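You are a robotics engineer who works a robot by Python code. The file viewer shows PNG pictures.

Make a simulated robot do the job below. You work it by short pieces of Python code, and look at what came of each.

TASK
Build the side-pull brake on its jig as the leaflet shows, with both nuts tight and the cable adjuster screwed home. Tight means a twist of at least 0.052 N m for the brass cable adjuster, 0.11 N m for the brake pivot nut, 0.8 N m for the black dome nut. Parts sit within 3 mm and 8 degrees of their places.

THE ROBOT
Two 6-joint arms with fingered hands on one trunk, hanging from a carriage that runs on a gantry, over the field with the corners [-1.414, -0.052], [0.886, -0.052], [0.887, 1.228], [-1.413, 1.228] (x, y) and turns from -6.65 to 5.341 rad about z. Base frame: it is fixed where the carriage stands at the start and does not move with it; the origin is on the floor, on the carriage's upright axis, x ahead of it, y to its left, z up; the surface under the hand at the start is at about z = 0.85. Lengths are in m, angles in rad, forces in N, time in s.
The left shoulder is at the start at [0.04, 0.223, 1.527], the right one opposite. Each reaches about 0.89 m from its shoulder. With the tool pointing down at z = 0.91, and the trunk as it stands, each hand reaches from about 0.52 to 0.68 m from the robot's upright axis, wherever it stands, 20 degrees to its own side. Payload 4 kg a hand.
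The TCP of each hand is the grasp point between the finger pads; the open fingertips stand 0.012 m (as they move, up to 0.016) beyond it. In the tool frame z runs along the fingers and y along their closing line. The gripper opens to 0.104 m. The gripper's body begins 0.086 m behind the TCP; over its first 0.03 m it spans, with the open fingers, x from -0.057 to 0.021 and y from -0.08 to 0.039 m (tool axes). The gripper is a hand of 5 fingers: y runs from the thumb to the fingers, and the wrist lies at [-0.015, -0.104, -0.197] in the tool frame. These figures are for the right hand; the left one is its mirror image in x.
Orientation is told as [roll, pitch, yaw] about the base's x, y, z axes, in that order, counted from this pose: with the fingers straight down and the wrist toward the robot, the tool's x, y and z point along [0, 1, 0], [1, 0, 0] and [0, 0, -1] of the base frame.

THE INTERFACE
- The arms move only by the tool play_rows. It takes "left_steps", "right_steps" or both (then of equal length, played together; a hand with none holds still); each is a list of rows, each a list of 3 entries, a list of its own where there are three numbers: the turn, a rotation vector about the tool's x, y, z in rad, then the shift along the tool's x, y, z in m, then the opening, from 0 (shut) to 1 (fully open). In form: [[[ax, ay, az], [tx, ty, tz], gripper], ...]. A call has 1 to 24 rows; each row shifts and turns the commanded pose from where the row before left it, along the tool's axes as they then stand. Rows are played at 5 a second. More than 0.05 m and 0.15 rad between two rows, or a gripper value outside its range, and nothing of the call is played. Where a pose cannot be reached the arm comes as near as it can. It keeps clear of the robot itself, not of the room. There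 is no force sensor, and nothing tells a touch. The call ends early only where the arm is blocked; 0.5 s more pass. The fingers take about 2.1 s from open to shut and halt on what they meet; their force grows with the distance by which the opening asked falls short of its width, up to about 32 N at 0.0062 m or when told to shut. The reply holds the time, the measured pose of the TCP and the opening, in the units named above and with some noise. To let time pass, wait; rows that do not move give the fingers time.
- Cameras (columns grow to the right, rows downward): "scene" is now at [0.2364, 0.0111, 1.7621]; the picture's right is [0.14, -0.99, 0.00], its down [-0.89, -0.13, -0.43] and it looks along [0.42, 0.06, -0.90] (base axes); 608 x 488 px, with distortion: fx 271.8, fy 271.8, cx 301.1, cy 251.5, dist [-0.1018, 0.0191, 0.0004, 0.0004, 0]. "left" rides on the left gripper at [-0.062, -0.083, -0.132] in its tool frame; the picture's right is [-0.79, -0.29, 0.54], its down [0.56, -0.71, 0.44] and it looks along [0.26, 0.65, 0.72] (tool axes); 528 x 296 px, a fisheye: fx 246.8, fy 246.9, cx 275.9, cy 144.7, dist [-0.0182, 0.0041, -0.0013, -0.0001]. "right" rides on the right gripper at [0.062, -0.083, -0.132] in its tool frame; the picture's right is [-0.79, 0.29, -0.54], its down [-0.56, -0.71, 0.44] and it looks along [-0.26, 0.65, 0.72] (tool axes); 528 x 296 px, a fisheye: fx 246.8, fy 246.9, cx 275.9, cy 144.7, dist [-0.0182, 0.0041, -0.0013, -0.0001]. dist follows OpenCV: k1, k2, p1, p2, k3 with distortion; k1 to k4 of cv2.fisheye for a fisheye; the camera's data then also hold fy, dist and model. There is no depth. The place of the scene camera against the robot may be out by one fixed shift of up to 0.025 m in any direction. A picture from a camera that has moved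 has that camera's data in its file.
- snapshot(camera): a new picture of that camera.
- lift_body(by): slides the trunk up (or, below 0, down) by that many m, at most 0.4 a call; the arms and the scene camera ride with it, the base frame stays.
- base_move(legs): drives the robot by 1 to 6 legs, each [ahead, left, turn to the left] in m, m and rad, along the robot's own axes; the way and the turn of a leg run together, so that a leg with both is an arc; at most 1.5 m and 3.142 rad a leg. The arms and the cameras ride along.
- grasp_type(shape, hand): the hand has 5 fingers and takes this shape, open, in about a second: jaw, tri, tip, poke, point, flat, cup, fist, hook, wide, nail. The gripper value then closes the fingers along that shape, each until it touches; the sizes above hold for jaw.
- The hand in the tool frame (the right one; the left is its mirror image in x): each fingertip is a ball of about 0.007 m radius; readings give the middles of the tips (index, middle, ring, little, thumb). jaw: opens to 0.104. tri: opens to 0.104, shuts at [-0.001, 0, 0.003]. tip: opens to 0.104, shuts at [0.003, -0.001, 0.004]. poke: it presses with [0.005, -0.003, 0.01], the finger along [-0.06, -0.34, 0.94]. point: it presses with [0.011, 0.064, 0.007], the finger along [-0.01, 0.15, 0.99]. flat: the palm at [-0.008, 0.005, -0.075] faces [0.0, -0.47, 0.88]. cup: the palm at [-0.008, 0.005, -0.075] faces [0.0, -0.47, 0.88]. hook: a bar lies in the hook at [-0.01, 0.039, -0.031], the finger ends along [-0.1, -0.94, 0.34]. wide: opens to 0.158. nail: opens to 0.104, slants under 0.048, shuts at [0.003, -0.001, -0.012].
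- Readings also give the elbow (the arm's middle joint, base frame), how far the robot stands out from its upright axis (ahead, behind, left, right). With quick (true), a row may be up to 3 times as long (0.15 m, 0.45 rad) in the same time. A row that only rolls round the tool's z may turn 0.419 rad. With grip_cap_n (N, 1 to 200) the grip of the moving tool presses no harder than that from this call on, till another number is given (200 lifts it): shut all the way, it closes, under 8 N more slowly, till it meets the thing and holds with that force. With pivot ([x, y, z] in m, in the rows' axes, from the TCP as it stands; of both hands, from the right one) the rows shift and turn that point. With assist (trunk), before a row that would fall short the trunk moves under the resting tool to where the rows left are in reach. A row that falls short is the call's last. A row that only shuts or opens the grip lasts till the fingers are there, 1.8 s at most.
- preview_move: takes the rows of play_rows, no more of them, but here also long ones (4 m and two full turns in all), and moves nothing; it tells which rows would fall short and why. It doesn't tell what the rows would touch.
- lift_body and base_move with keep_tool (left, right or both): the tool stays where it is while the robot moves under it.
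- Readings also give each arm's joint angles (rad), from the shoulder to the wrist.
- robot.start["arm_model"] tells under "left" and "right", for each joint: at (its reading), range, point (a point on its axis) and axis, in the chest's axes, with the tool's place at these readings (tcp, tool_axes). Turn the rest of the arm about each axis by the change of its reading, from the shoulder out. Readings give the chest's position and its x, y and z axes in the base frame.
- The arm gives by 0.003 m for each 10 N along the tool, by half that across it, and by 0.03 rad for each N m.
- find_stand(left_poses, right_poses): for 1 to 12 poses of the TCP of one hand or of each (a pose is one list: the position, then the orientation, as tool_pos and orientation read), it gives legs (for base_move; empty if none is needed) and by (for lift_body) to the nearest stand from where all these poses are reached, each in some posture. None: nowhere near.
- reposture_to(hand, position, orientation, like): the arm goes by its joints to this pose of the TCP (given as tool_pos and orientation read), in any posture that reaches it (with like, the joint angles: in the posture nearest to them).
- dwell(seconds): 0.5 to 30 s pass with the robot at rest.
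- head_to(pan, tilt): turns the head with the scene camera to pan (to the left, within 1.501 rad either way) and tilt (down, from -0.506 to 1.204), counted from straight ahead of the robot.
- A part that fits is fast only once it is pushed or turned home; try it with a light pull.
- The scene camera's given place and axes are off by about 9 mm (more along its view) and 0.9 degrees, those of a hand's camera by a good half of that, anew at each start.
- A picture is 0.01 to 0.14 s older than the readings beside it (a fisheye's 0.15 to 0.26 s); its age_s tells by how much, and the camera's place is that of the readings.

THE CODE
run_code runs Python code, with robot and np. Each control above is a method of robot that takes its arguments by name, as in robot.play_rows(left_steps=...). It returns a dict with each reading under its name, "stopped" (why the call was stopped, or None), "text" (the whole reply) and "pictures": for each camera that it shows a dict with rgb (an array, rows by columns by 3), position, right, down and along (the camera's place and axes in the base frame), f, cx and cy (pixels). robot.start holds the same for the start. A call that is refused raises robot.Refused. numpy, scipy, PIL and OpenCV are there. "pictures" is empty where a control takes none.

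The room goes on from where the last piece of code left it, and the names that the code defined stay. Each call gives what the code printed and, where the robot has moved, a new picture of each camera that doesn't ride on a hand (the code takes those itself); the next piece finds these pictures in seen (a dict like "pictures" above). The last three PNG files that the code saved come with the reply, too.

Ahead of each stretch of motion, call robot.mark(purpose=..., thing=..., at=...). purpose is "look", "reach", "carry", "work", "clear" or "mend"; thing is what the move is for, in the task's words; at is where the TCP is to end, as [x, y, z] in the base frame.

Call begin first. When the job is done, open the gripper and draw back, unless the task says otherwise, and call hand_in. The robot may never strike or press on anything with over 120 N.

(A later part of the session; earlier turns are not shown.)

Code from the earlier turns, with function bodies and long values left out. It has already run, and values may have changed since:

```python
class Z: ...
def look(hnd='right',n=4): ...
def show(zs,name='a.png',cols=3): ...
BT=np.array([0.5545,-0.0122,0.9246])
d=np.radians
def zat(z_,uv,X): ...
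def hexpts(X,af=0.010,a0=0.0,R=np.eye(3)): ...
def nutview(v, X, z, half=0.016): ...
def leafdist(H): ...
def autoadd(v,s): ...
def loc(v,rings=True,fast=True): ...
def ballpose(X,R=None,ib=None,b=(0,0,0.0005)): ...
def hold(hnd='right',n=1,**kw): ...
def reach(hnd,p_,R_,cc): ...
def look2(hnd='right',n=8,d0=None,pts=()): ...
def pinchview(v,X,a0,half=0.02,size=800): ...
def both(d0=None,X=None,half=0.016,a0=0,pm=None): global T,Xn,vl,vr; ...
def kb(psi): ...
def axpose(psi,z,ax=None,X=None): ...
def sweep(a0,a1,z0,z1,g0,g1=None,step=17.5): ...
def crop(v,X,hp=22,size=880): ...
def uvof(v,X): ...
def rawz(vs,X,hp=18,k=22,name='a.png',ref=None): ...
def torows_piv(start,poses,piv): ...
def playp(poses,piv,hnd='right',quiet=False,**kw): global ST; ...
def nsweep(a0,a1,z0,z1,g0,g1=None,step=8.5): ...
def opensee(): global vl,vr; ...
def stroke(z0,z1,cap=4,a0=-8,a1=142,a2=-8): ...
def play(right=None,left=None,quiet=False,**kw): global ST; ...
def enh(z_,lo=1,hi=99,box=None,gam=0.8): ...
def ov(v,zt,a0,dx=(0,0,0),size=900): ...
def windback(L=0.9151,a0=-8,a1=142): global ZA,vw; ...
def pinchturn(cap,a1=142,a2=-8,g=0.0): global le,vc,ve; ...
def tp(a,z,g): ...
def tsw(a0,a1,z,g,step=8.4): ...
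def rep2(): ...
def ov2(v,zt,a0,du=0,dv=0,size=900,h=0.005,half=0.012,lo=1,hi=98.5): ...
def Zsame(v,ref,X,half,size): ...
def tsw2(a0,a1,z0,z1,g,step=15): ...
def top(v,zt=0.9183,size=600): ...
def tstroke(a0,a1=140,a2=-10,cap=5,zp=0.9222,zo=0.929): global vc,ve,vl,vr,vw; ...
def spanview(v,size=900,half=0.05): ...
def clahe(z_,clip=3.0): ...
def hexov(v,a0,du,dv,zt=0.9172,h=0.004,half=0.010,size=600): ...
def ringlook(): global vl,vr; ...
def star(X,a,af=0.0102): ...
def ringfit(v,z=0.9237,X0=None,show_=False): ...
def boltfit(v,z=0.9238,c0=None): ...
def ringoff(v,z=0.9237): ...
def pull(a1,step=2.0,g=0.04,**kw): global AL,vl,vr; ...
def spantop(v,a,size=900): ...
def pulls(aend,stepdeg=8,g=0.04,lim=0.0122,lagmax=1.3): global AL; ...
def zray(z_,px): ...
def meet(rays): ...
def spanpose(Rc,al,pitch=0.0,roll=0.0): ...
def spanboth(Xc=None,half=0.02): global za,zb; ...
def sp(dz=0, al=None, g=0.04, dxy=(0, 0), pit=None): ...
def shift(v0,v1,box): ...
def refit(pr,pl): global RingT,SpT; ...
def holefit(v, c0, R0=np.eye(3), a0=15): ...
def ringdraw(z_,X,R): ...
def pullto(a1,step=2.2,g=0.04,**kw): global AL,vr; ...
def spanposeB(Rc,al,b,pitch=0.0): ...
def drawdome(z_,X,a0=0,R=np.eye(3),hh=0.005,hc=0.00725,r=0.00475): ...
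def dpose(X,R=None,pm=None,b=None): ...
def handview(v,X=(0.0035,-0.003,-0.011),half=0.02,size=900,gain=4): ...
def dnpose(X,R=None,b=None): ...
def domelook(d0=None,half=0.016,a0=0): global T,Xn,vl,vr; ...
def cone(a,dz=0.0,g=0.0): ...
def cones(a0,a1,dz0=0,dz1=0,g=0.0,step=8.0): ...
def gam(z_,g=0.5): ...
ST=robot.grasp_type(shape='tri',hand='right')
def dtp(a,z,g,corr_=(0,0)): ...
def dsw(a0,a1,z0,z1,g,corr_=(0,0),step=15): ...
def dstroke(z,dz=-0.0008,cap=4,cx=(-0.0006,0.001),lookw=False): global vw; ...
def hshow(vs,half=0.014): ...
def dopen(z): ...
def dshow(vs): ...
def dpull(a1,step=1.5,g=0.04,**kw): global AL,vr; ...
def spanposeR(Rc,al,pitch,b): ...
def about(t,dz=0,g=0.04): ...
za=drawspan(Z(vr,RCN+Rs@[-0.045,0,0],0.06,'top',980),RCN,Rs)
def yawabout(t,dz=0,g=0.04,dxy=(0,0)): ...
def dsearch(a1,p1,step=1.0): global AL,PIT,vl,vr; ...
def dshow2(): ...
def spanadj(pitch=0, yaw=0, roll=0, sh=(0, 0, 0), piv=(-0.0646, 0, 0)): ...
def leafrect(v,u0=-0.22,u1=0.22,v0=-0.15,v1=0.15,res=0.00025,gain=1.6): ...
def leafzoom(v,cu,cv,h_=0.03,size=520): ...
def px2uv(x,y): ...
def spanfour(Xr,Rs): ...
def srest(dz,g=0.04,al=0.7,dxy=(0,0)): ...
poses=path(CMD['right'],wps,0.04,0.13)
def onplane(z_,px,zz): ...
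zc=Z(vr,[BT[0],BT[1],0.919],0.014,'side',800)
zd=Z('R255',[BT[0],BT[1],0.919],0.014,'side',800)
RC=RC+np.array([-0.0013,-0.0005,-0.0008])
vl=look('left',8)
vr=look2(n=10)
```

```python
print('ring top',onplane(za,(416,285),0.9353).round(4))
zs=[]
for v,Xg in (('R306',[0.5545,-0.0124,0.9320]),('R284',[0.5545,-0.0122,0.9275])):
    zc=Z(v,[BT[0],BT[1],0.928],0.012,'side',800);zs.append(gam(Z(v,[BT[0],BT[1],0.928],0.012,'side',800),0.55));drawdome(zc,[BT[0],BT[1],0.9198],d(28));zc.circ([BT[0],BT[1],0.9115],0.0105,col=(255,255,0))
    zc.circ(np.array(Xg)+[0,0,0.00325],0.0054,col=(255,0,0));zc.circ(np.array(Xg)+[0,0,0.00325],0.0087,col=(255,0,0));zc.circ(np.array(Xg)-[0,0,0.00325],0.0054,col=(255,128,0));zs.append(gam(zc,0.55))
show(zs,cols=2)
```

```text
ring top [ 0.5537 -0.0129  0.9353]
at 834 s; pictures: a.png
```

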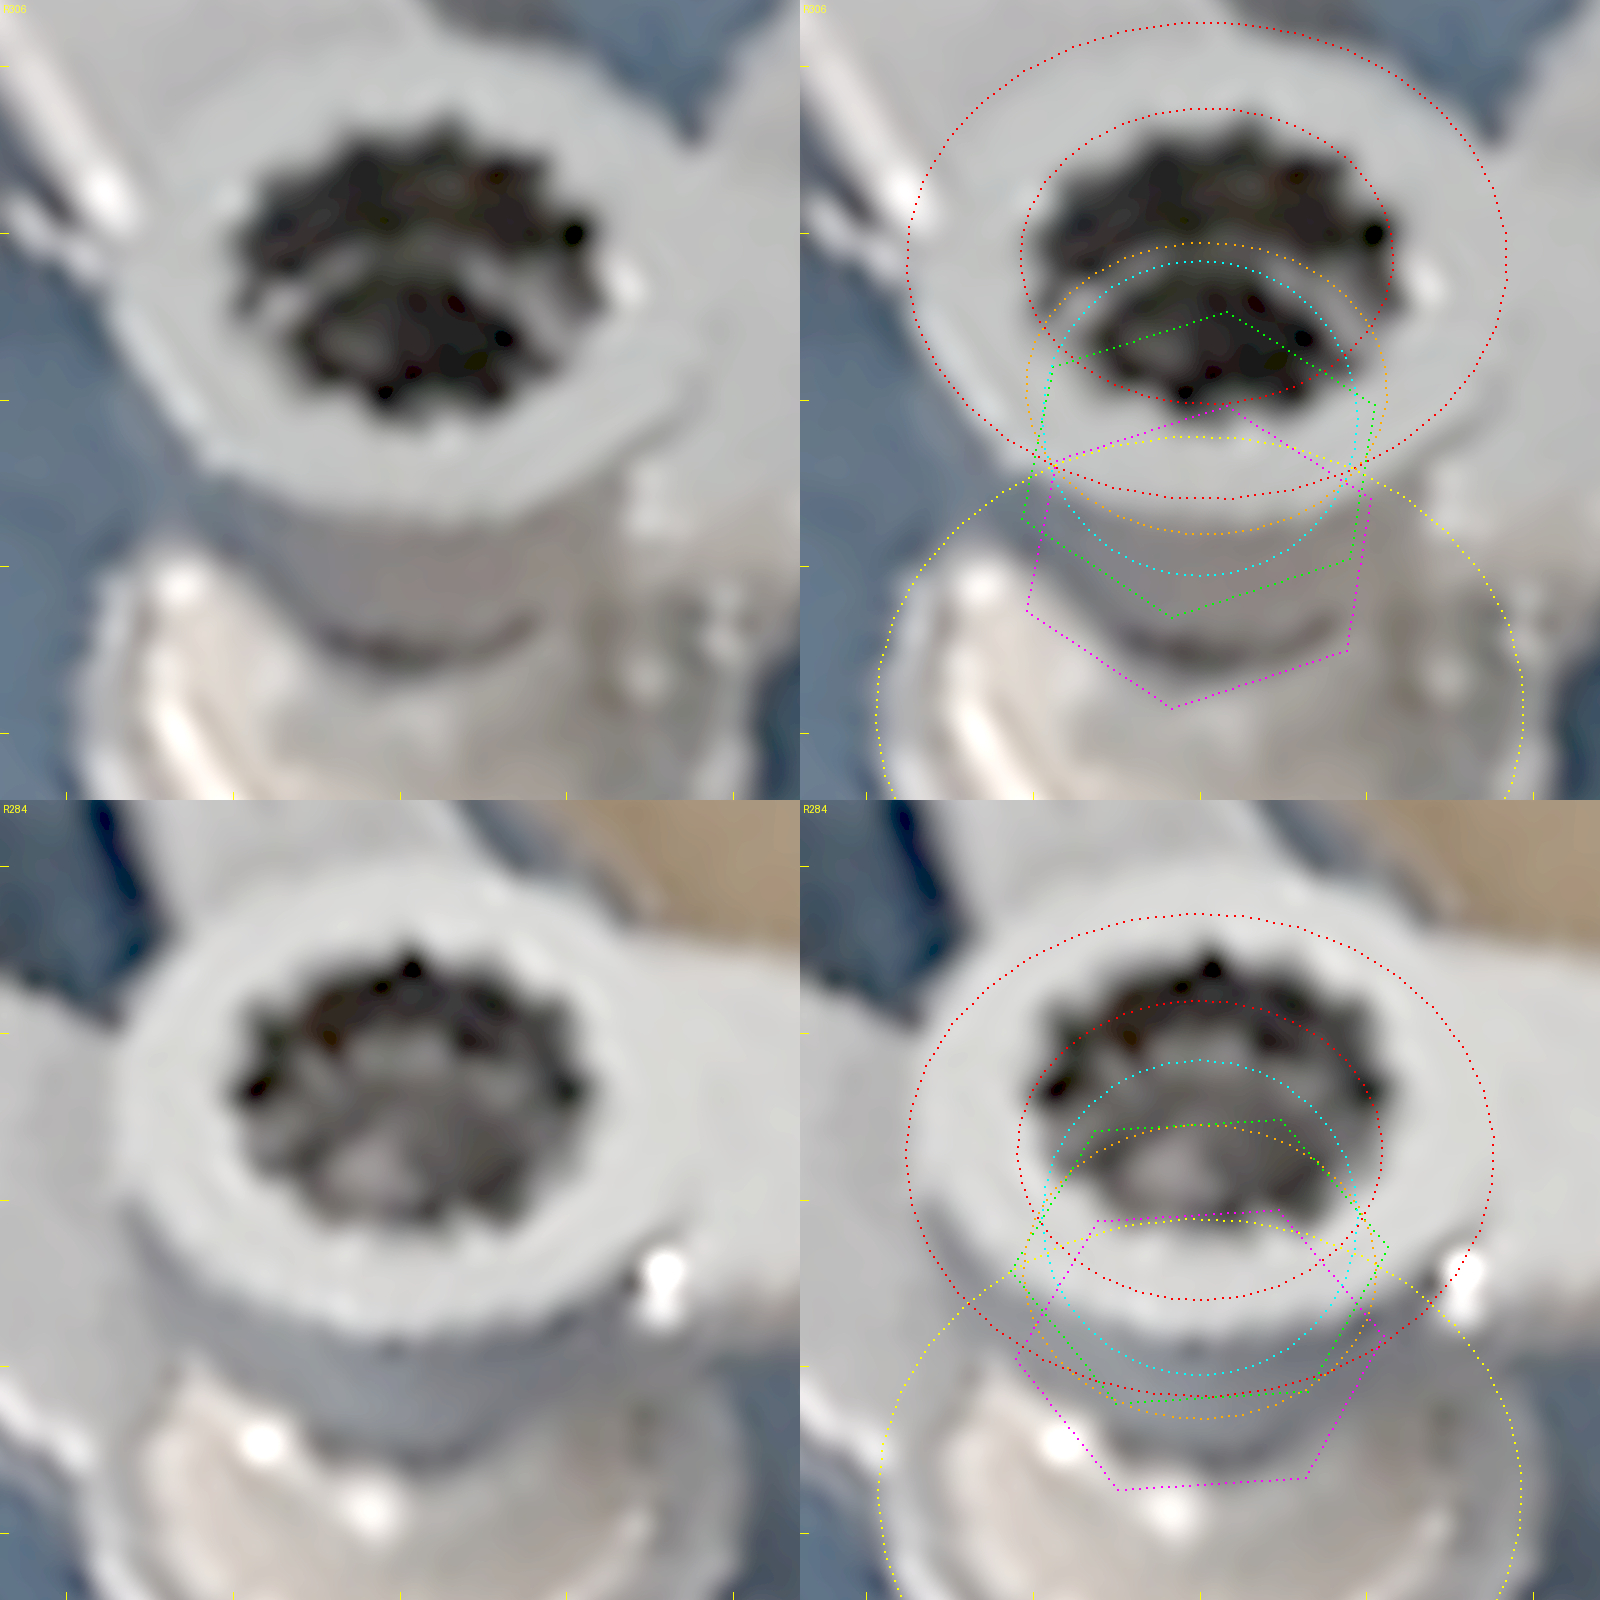

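```python
def ringpics(vs,ls,half=0.016,size=530):
    show([gam(Z(v,BT+[0,0,0.002],half,'side',size),0.7) for v in vs]+[enh(Zsame(v,'L140',BT+[0,0,0.002],half,size),0.5,99.5) for v in ls],cols=len(vs))
DZ=0.0046
def spp(dz,pit,al=None,dxy=(0,0)):
    # hand height as for dz, pitched about the grip by pit
    return sp(dz,al,0.04,dxy,pit)
play(right=[spp(DZ,d(p_)) for p_ in (0.6,1.2,1.8,2.3,2.3,2.3)],quiet=True);PIT=d(2.3)
v0,l0=vr,vl;vl=look('left',8);vr=look2(n=10);ringpics([v0,vr],[l0,vl],size=700)
print(ST['right_fingertips'],ST['right_width'])
```

```text
R307 ['scr_bl', 'scr_br', 'scr_fr'] delta [ 1.2  0.2  0.2  0.3  2.4 -1.2] tool-cmd [3.5 2.2 1.8] [-3.5  0.8  3.6]
[[0.0049, 0.0107, 0.0031], [-0.0099, 0.0085, 0.0034], [-0.0271, -0.0043, -0.0654], [-0.0431, -0.0073, -0.0703], [0.0, -0.01, 0.0024]] 0.0073
at 835 s; pictures: scene, a.png
```

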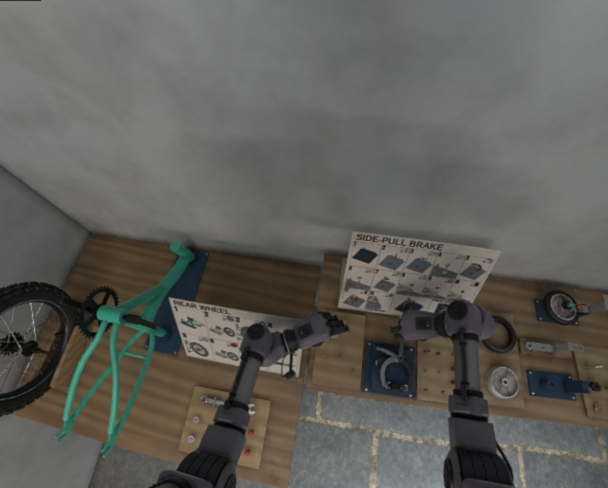

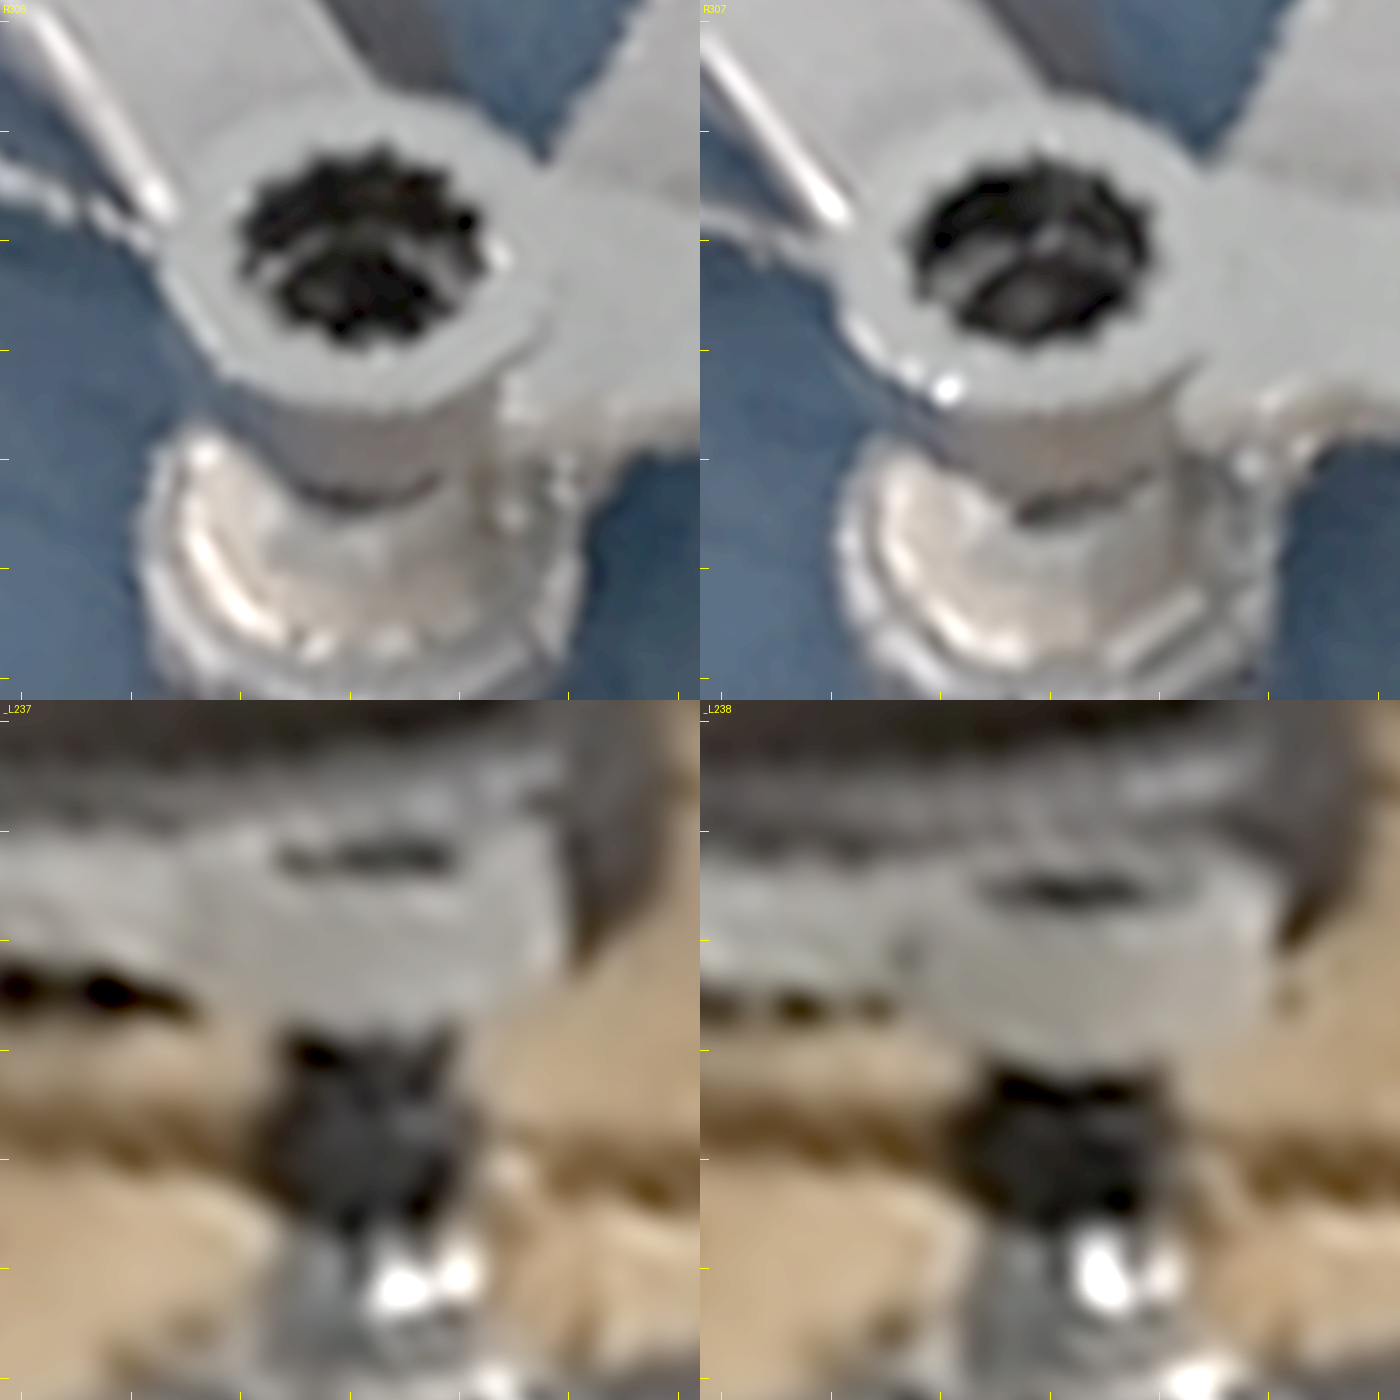

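```python
RC=RC+np.array([-0.0006,-0.0010,0]);DZ=0.0036
play(right=[sp(0.0044),sp(0.004),sp(DZ),sp(DZ),sp(DZ)],quiet=True,grip_cap_n=15)
v0,l0=vr,vl;vl=look('left',8);vr=look2(n=10);ringpics([v0,vr],[l0,vl],size=700)
print(ST['right_fingertips'],ST['right_width'])
```

```text
R308 ['scr_bl', 'scr_br', 'scr_fr'] delta [ 0.4  0.4  0.2 -0.4  0.8 -0.6] tool-cmd [3.  1.4 1.1] [-2.3  0.5  3.2]
[[0.0071, 0.0123, 0.0032], [-0.0099, 0.0085, 0.0034], [-0.0271, -0.0043, -0.0654], [-0.0431, -0.0073, -0.0703], [-0.0002, -0.0094, 0.0017]] 0.008
at 836 s; pictures: scene, a.png
```

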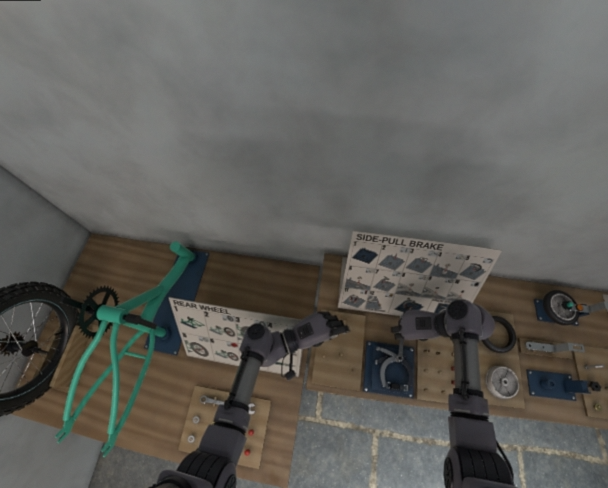

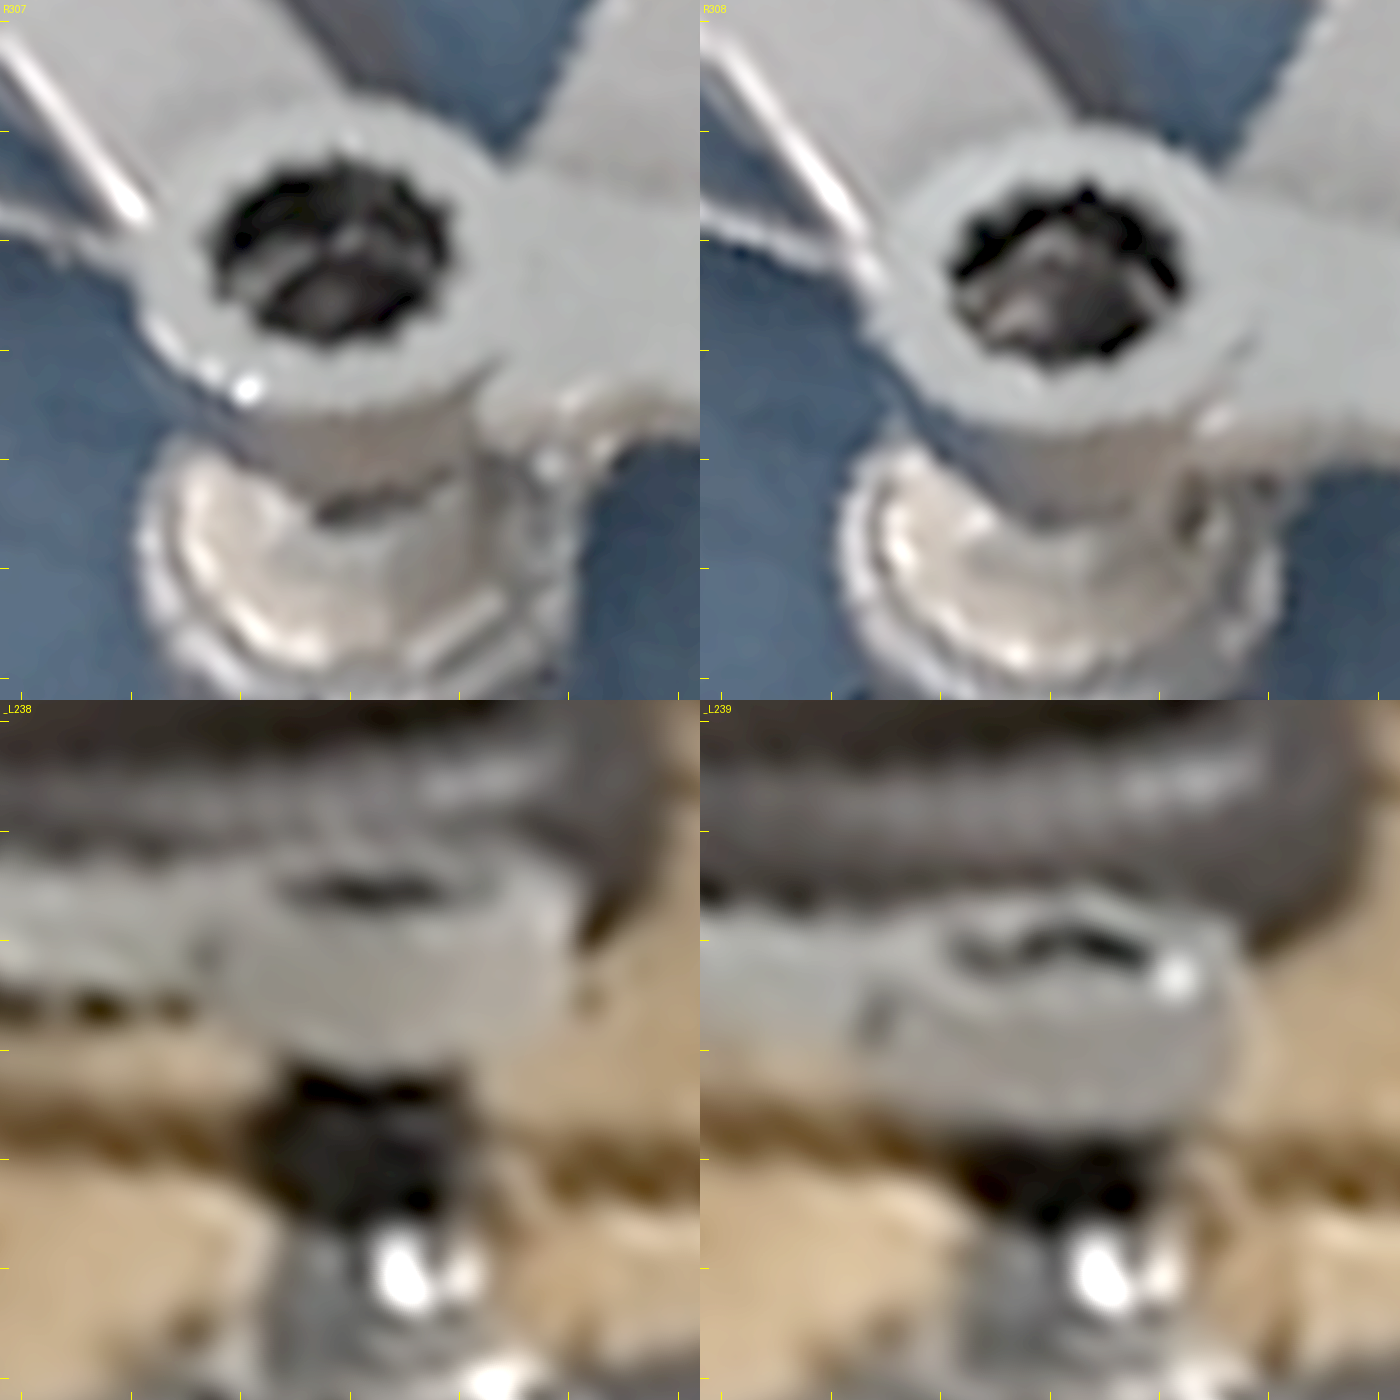

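```python
RC=RC+np.array([0,0.0004,0]);DZ=0.0021
play(right=[sp(0.0033),sp(0.0027),sp(DZ),sp(DZ),sp(DZ)],quiet=True)
v0,l0=vr,vl;vl=look('left',8);vr=look2(n=10);ringpics([v0,vr],[l0,vl],size=700)
print(ST['right_fingertips'],ST['right_width'])
```

```text
R309 ['scr_bl', 'scr_br', 'scr_fr'] delta [ 0.4  0.2  0.2  0.4  0.8 -1. ] tool-cmd [3.  1.2 1.8] [-2.9 -1.1  3.1]
[[0.0052, 0.012, 0.003], [-0.0099, 0.0085, 0.0034], [-0.0271, -0.0043, -0.0654], [-0.0431, -0.0073, -0.0703], [-0.0002, -0.0094, 0.0017]] 0.008
at 837 s; pictures: scene, a.png
```

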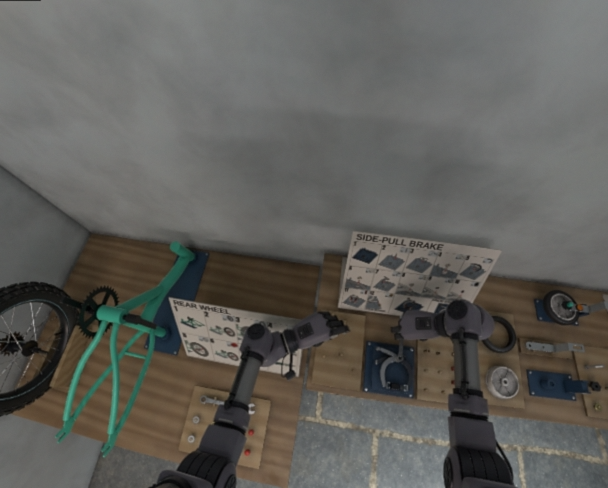

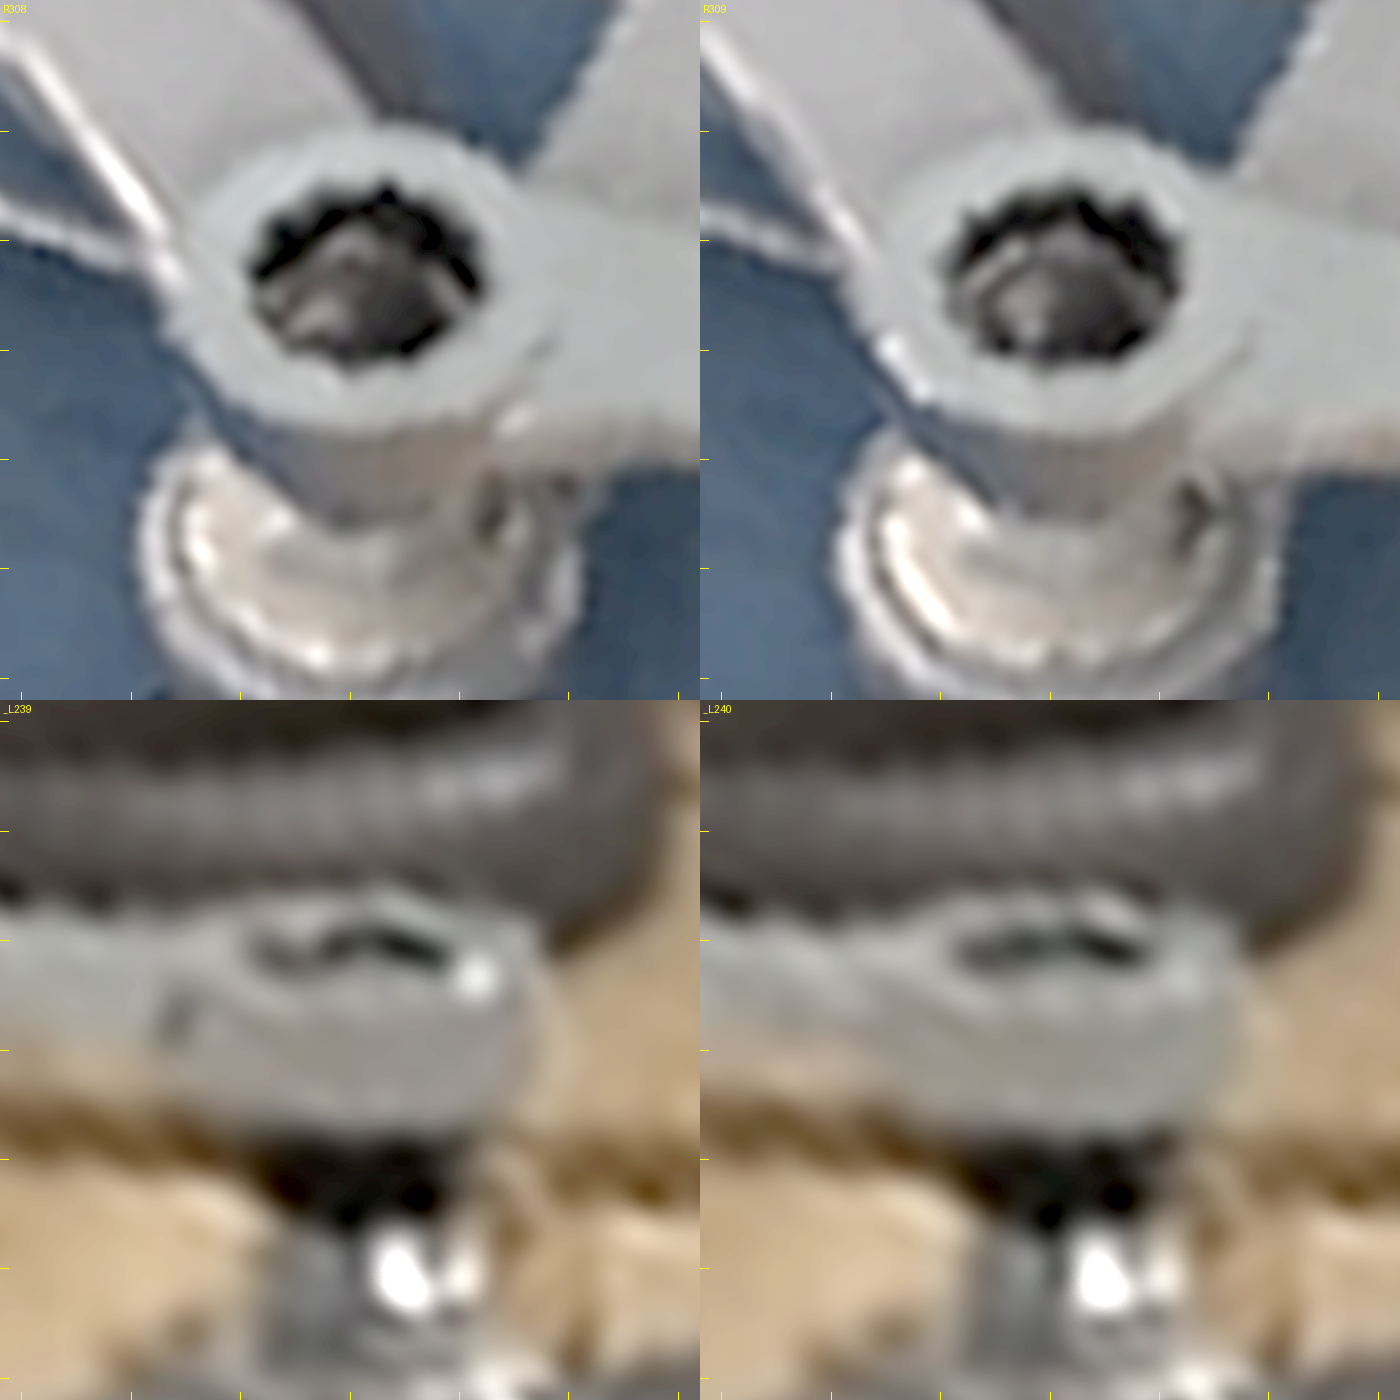

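```python
RC=RC+np.array([0,0.0003,0])
play(right=[sp(DZ,al,pit=d(p_)) for al,p_ in ((89,2.4),(90,2.5),(91,2.6),(92,2.7),(93,2.8),(94,2.9),(94,2.9),(94,2.9))],quiet=True);AL=94;PIT=d(2.9)
v0,l0=vr,vl;vl=look('left',8);vr=look2(n=10);ringpics([v0,vr],[l0,vl],size=700)
print(ST['right_fingertips'],ST['right_width'])
```

```text
R310 ['scr_bl', 'scr_br', 'scr_fr'] delta [ 0.4  0.5  0.  -0.7  0.9 -0.4] tool-cmd [3.3 1.6 1.3] [-2.4 -2.1 -3.6]
[[0.0052, 0.012, 0.003], [-0.0099, 0.0085, 0.0034], [-0.0271, -0.0043, -0.0654], [-0.0431, -0.0073, -0.0703], [-0.0002, -0.0094, 0.0017]] 0.0081
at 839 s; pictures: scene, a.png
```

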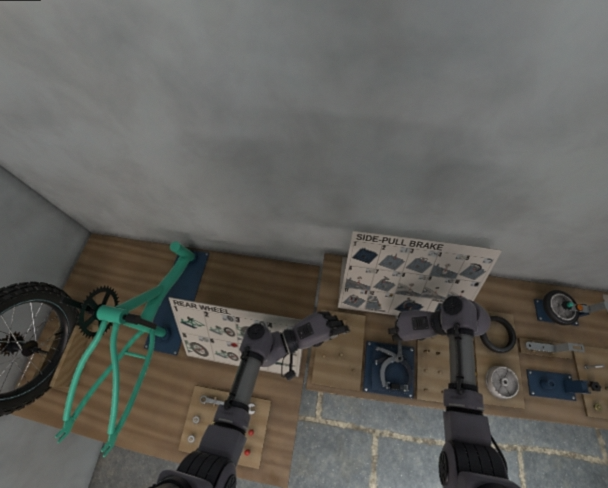

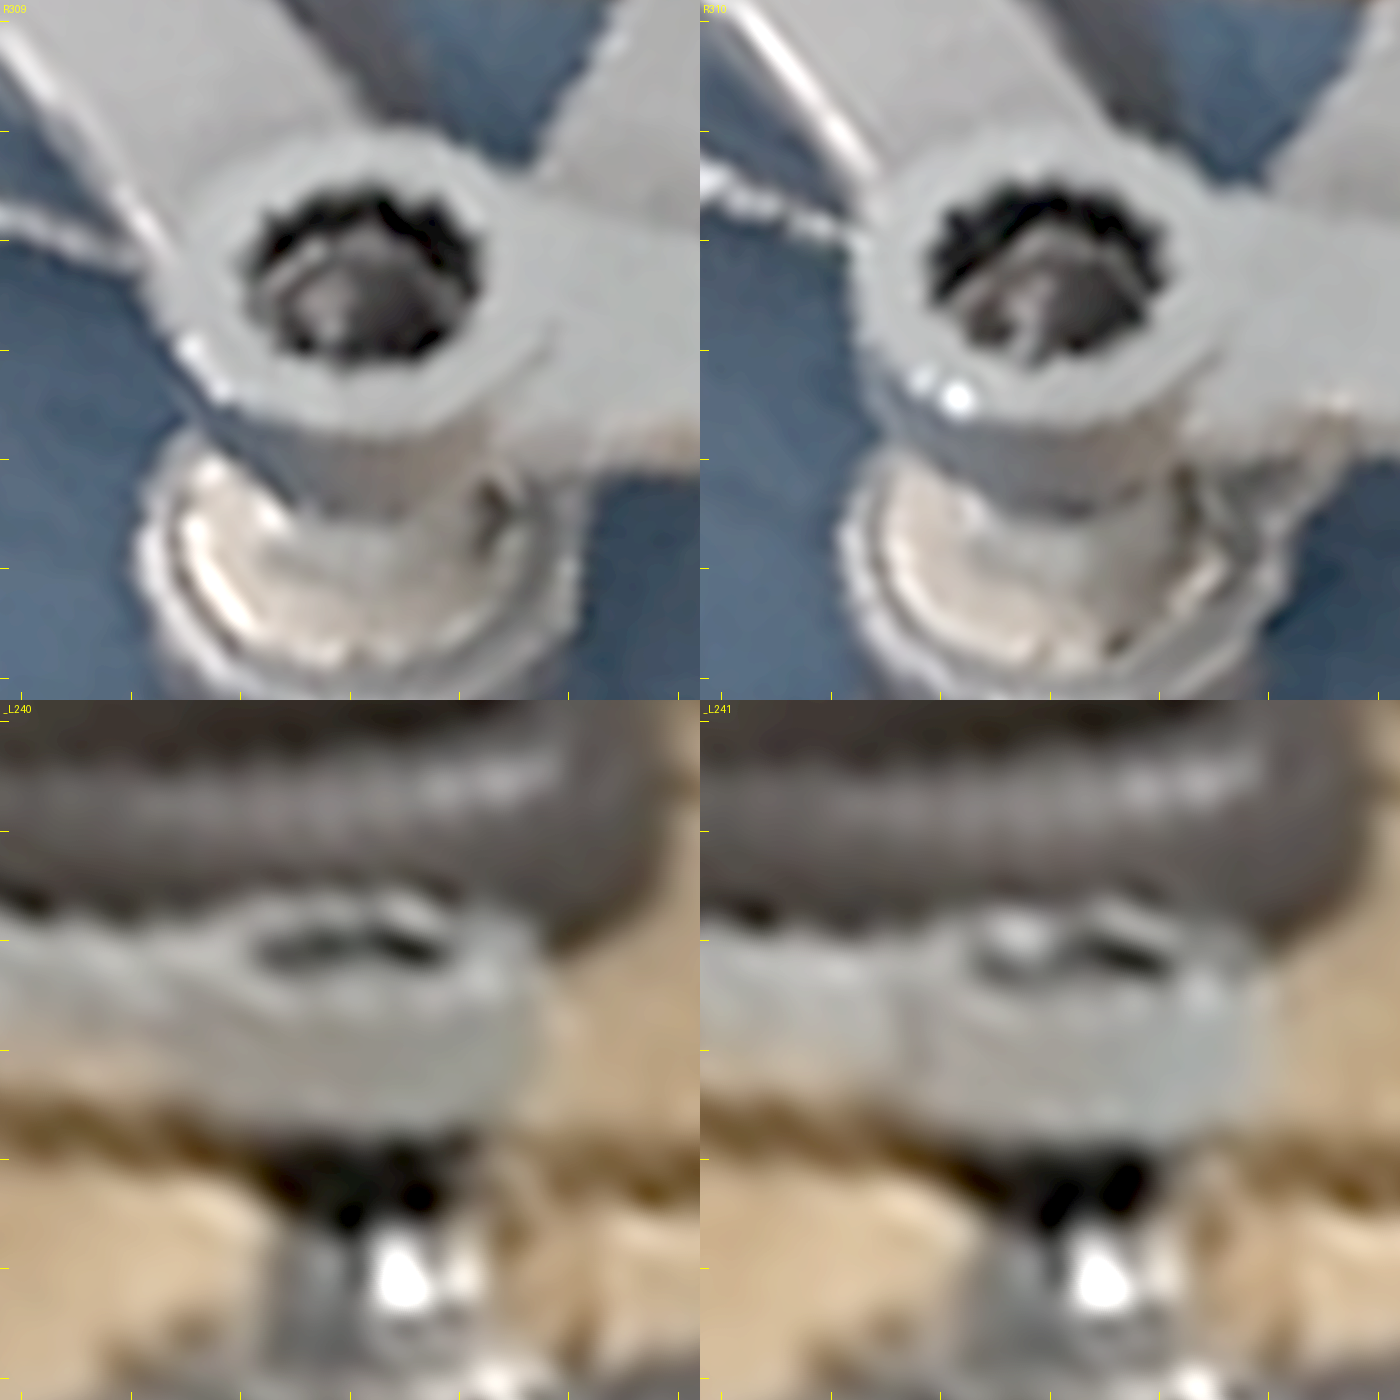

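```python
seq=[(93,-0.1,-0.1),(92,-0.2,-0.2),(91,-0.35,-0.3),(90,-0.5,-0.3),(89,-0.6,-0.3),(88,-0.7,-0.3),(87,-0.8,-0.3),(86,-0.8,-0.3),(85,-0.8,-0.3),(85,-0.8,-0.3),(85,-0.8,-0.3)]
play(right=[sp(DZ,al,dxy=(dx/1000,dy/1000),pit=d(2.9+0.06*min(i+1,9))) for i,(al,dx,dy) in enumerate(seq)],quiet=True);AL=85;PIT=d(2.9+0.54);RC=RC+[-0.0008,-0.0003,0]
v0,l0=vr,vl;vl=look('left',8);vr=look2(n=10);ringpics([v0,vr],[l0,vl],size=700)
print(ST['right_fingertips'],ST['right_width'])
```

```text
R311 ['scr_bl', 'scr_br', 'scr_fr'] delta [-0.1  0.6  3.2 -0.3  0.4 -1.1] tool-cmd [3.6 1.5 0.6] [-6.8 -5.6  2.6]
[[0.0062, 0.0118, 0.0048], [-0.0099, 0.0085, 0.0034], [-0.0271, -0.0043, -0.0654], [-0.0431, -0.0073, -0.0703], [-0.0002, -0.0094, 0.0017]] 0.0069
at 841 s; pictures: scene, a.png
```

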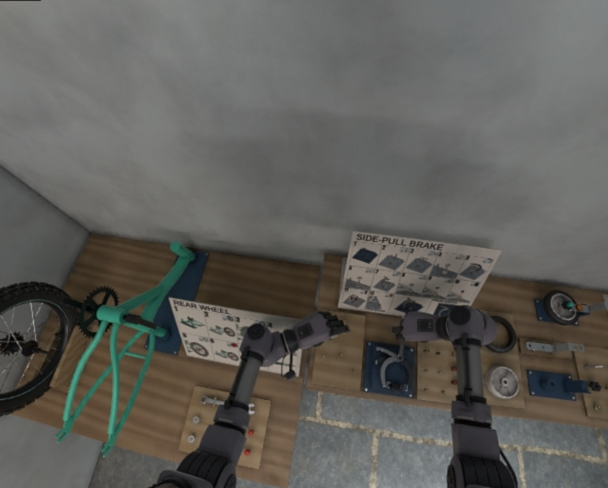

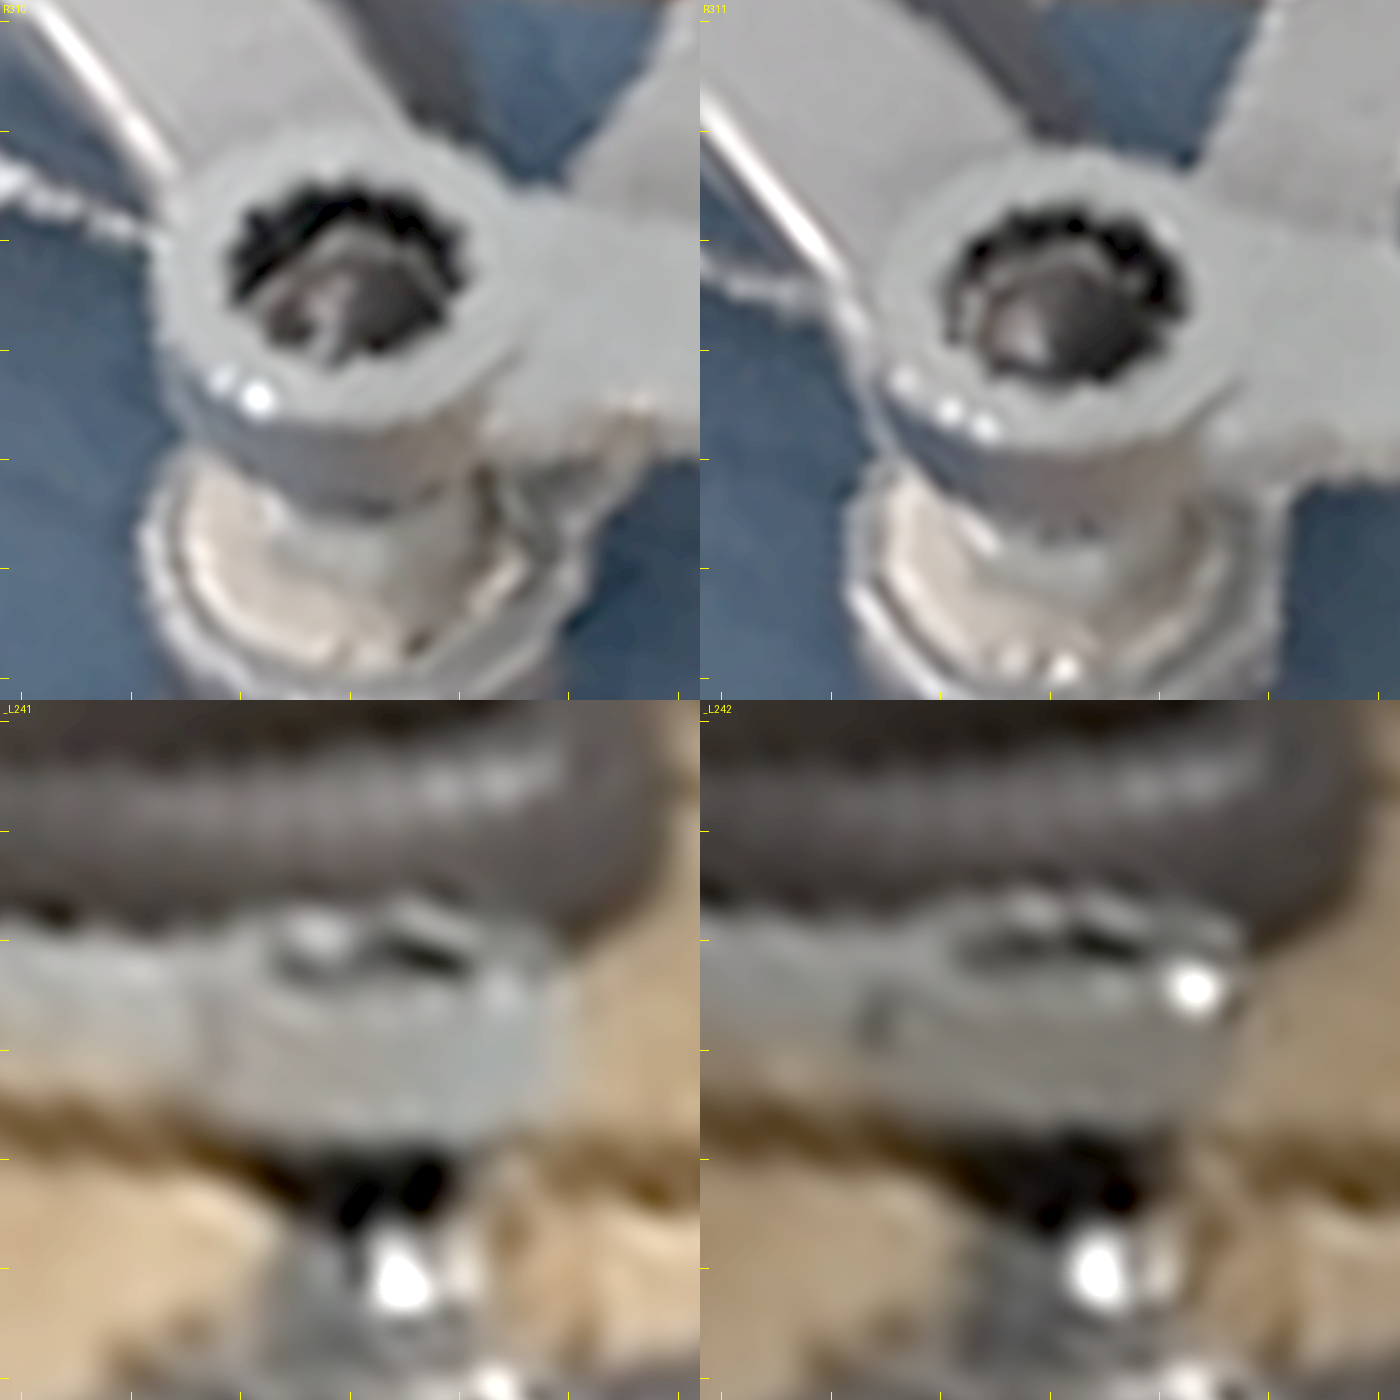

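```python
RC=RC+[0.0,0.0002,0]
als=list(np.arange(83,65,-2.0))+[66,66,66]
play(right=[sp(DZ,al) for al in als],quiet=True);AL=66
v0,l0=vr,vl;vl=look('left',8);vr=look2(n=10);ringpics([v0,vr],[l0,vl],size=700)
print(ST['right_fingertips'],ST['right_width'])
```

```text
R312 ['scr_br', 'scr_fr'] delta [ 0.6  0.   0.3  0.2  1.2 -1.6] tool-cmd [4.7 1.7 2.5] [-6.5 -0.2  4.4]
[[0.0058, 0.0121, 0.0029], [-0.0099, 0.0085, 0.0034], [-0.0271, -0.0043, -0.0654], [-0.0431, -0.0073, -0.0703], [-0.0002, -0.0094, 0.0017]] 0.008
at 844 s; pictures: scene, a.png
```

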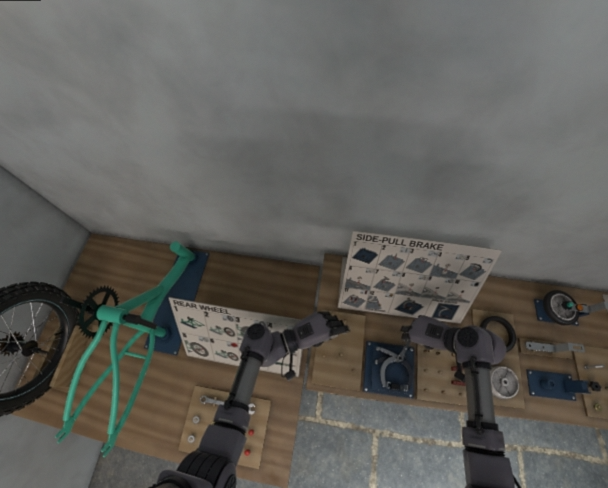

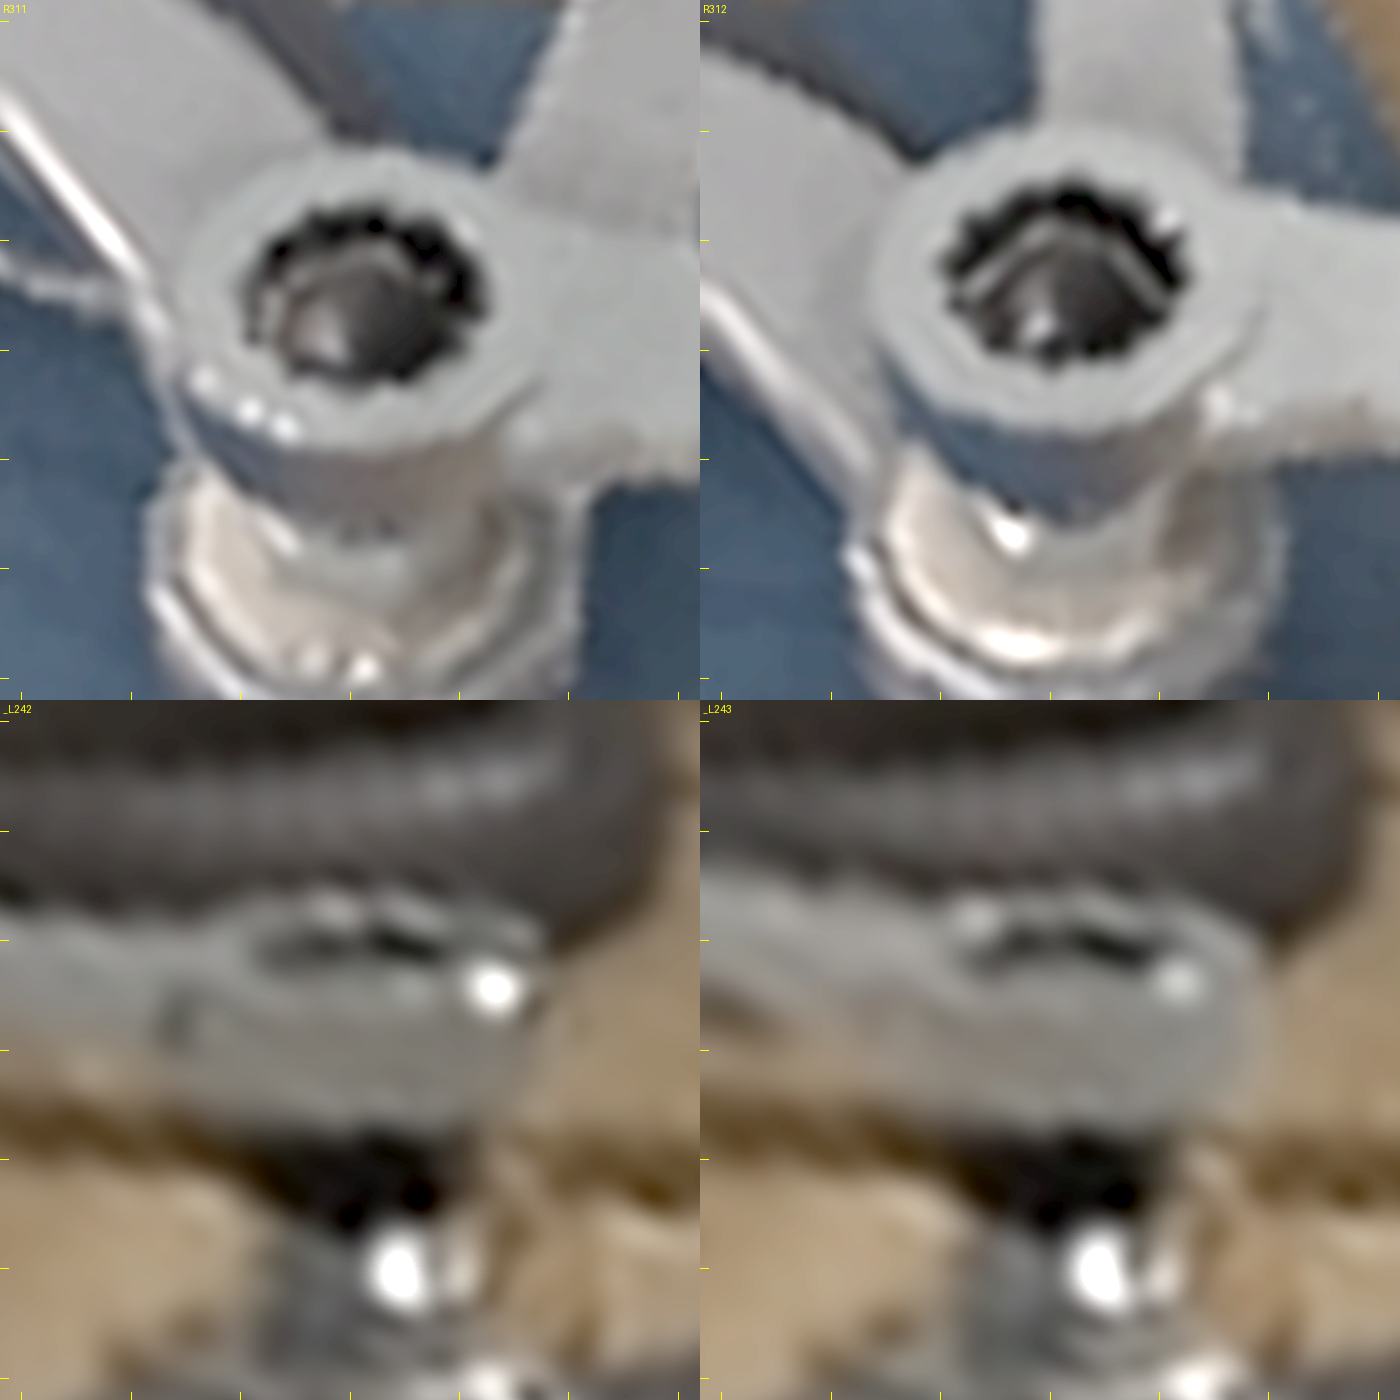

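```python
als=[65,64,63,62,61,60,59,58]
play(right=[sp(DZ,al,pit=PIT+d(0.06*(i+1))) for i,al in enumerate(als)]+[sp(DZ,58,pit=PIT+d(0.48))]*2,quiet=True);AL=58;PIT+=d(0.48)
v0,l0=vr,vl;vl=look('left',8);vr=look2(n=10);ringpics([v0,vr],[l0,vl],size=700)
print(ST['right_fingertips'],ST['right_width'])
```

```text
R313 ['scr_br', 'scr_fr'] delta [-0.1 -0.2  0.4  0.6 -0.1 -0.1] tool-cmd [5.1 1.3 2.4] [-10.2  -2.5   3.4]
[[0.0053, 0.0105, 0.0032], [-0.0097, 0.0091, 0.0025], [-0.0271, -0.0043, -0.0654], [-0.0431, -0.0073, -0.0703], [-0.0002, -0.0094, 0.0017]] 0.008
at 846 s; pictures: scene, a.png
```

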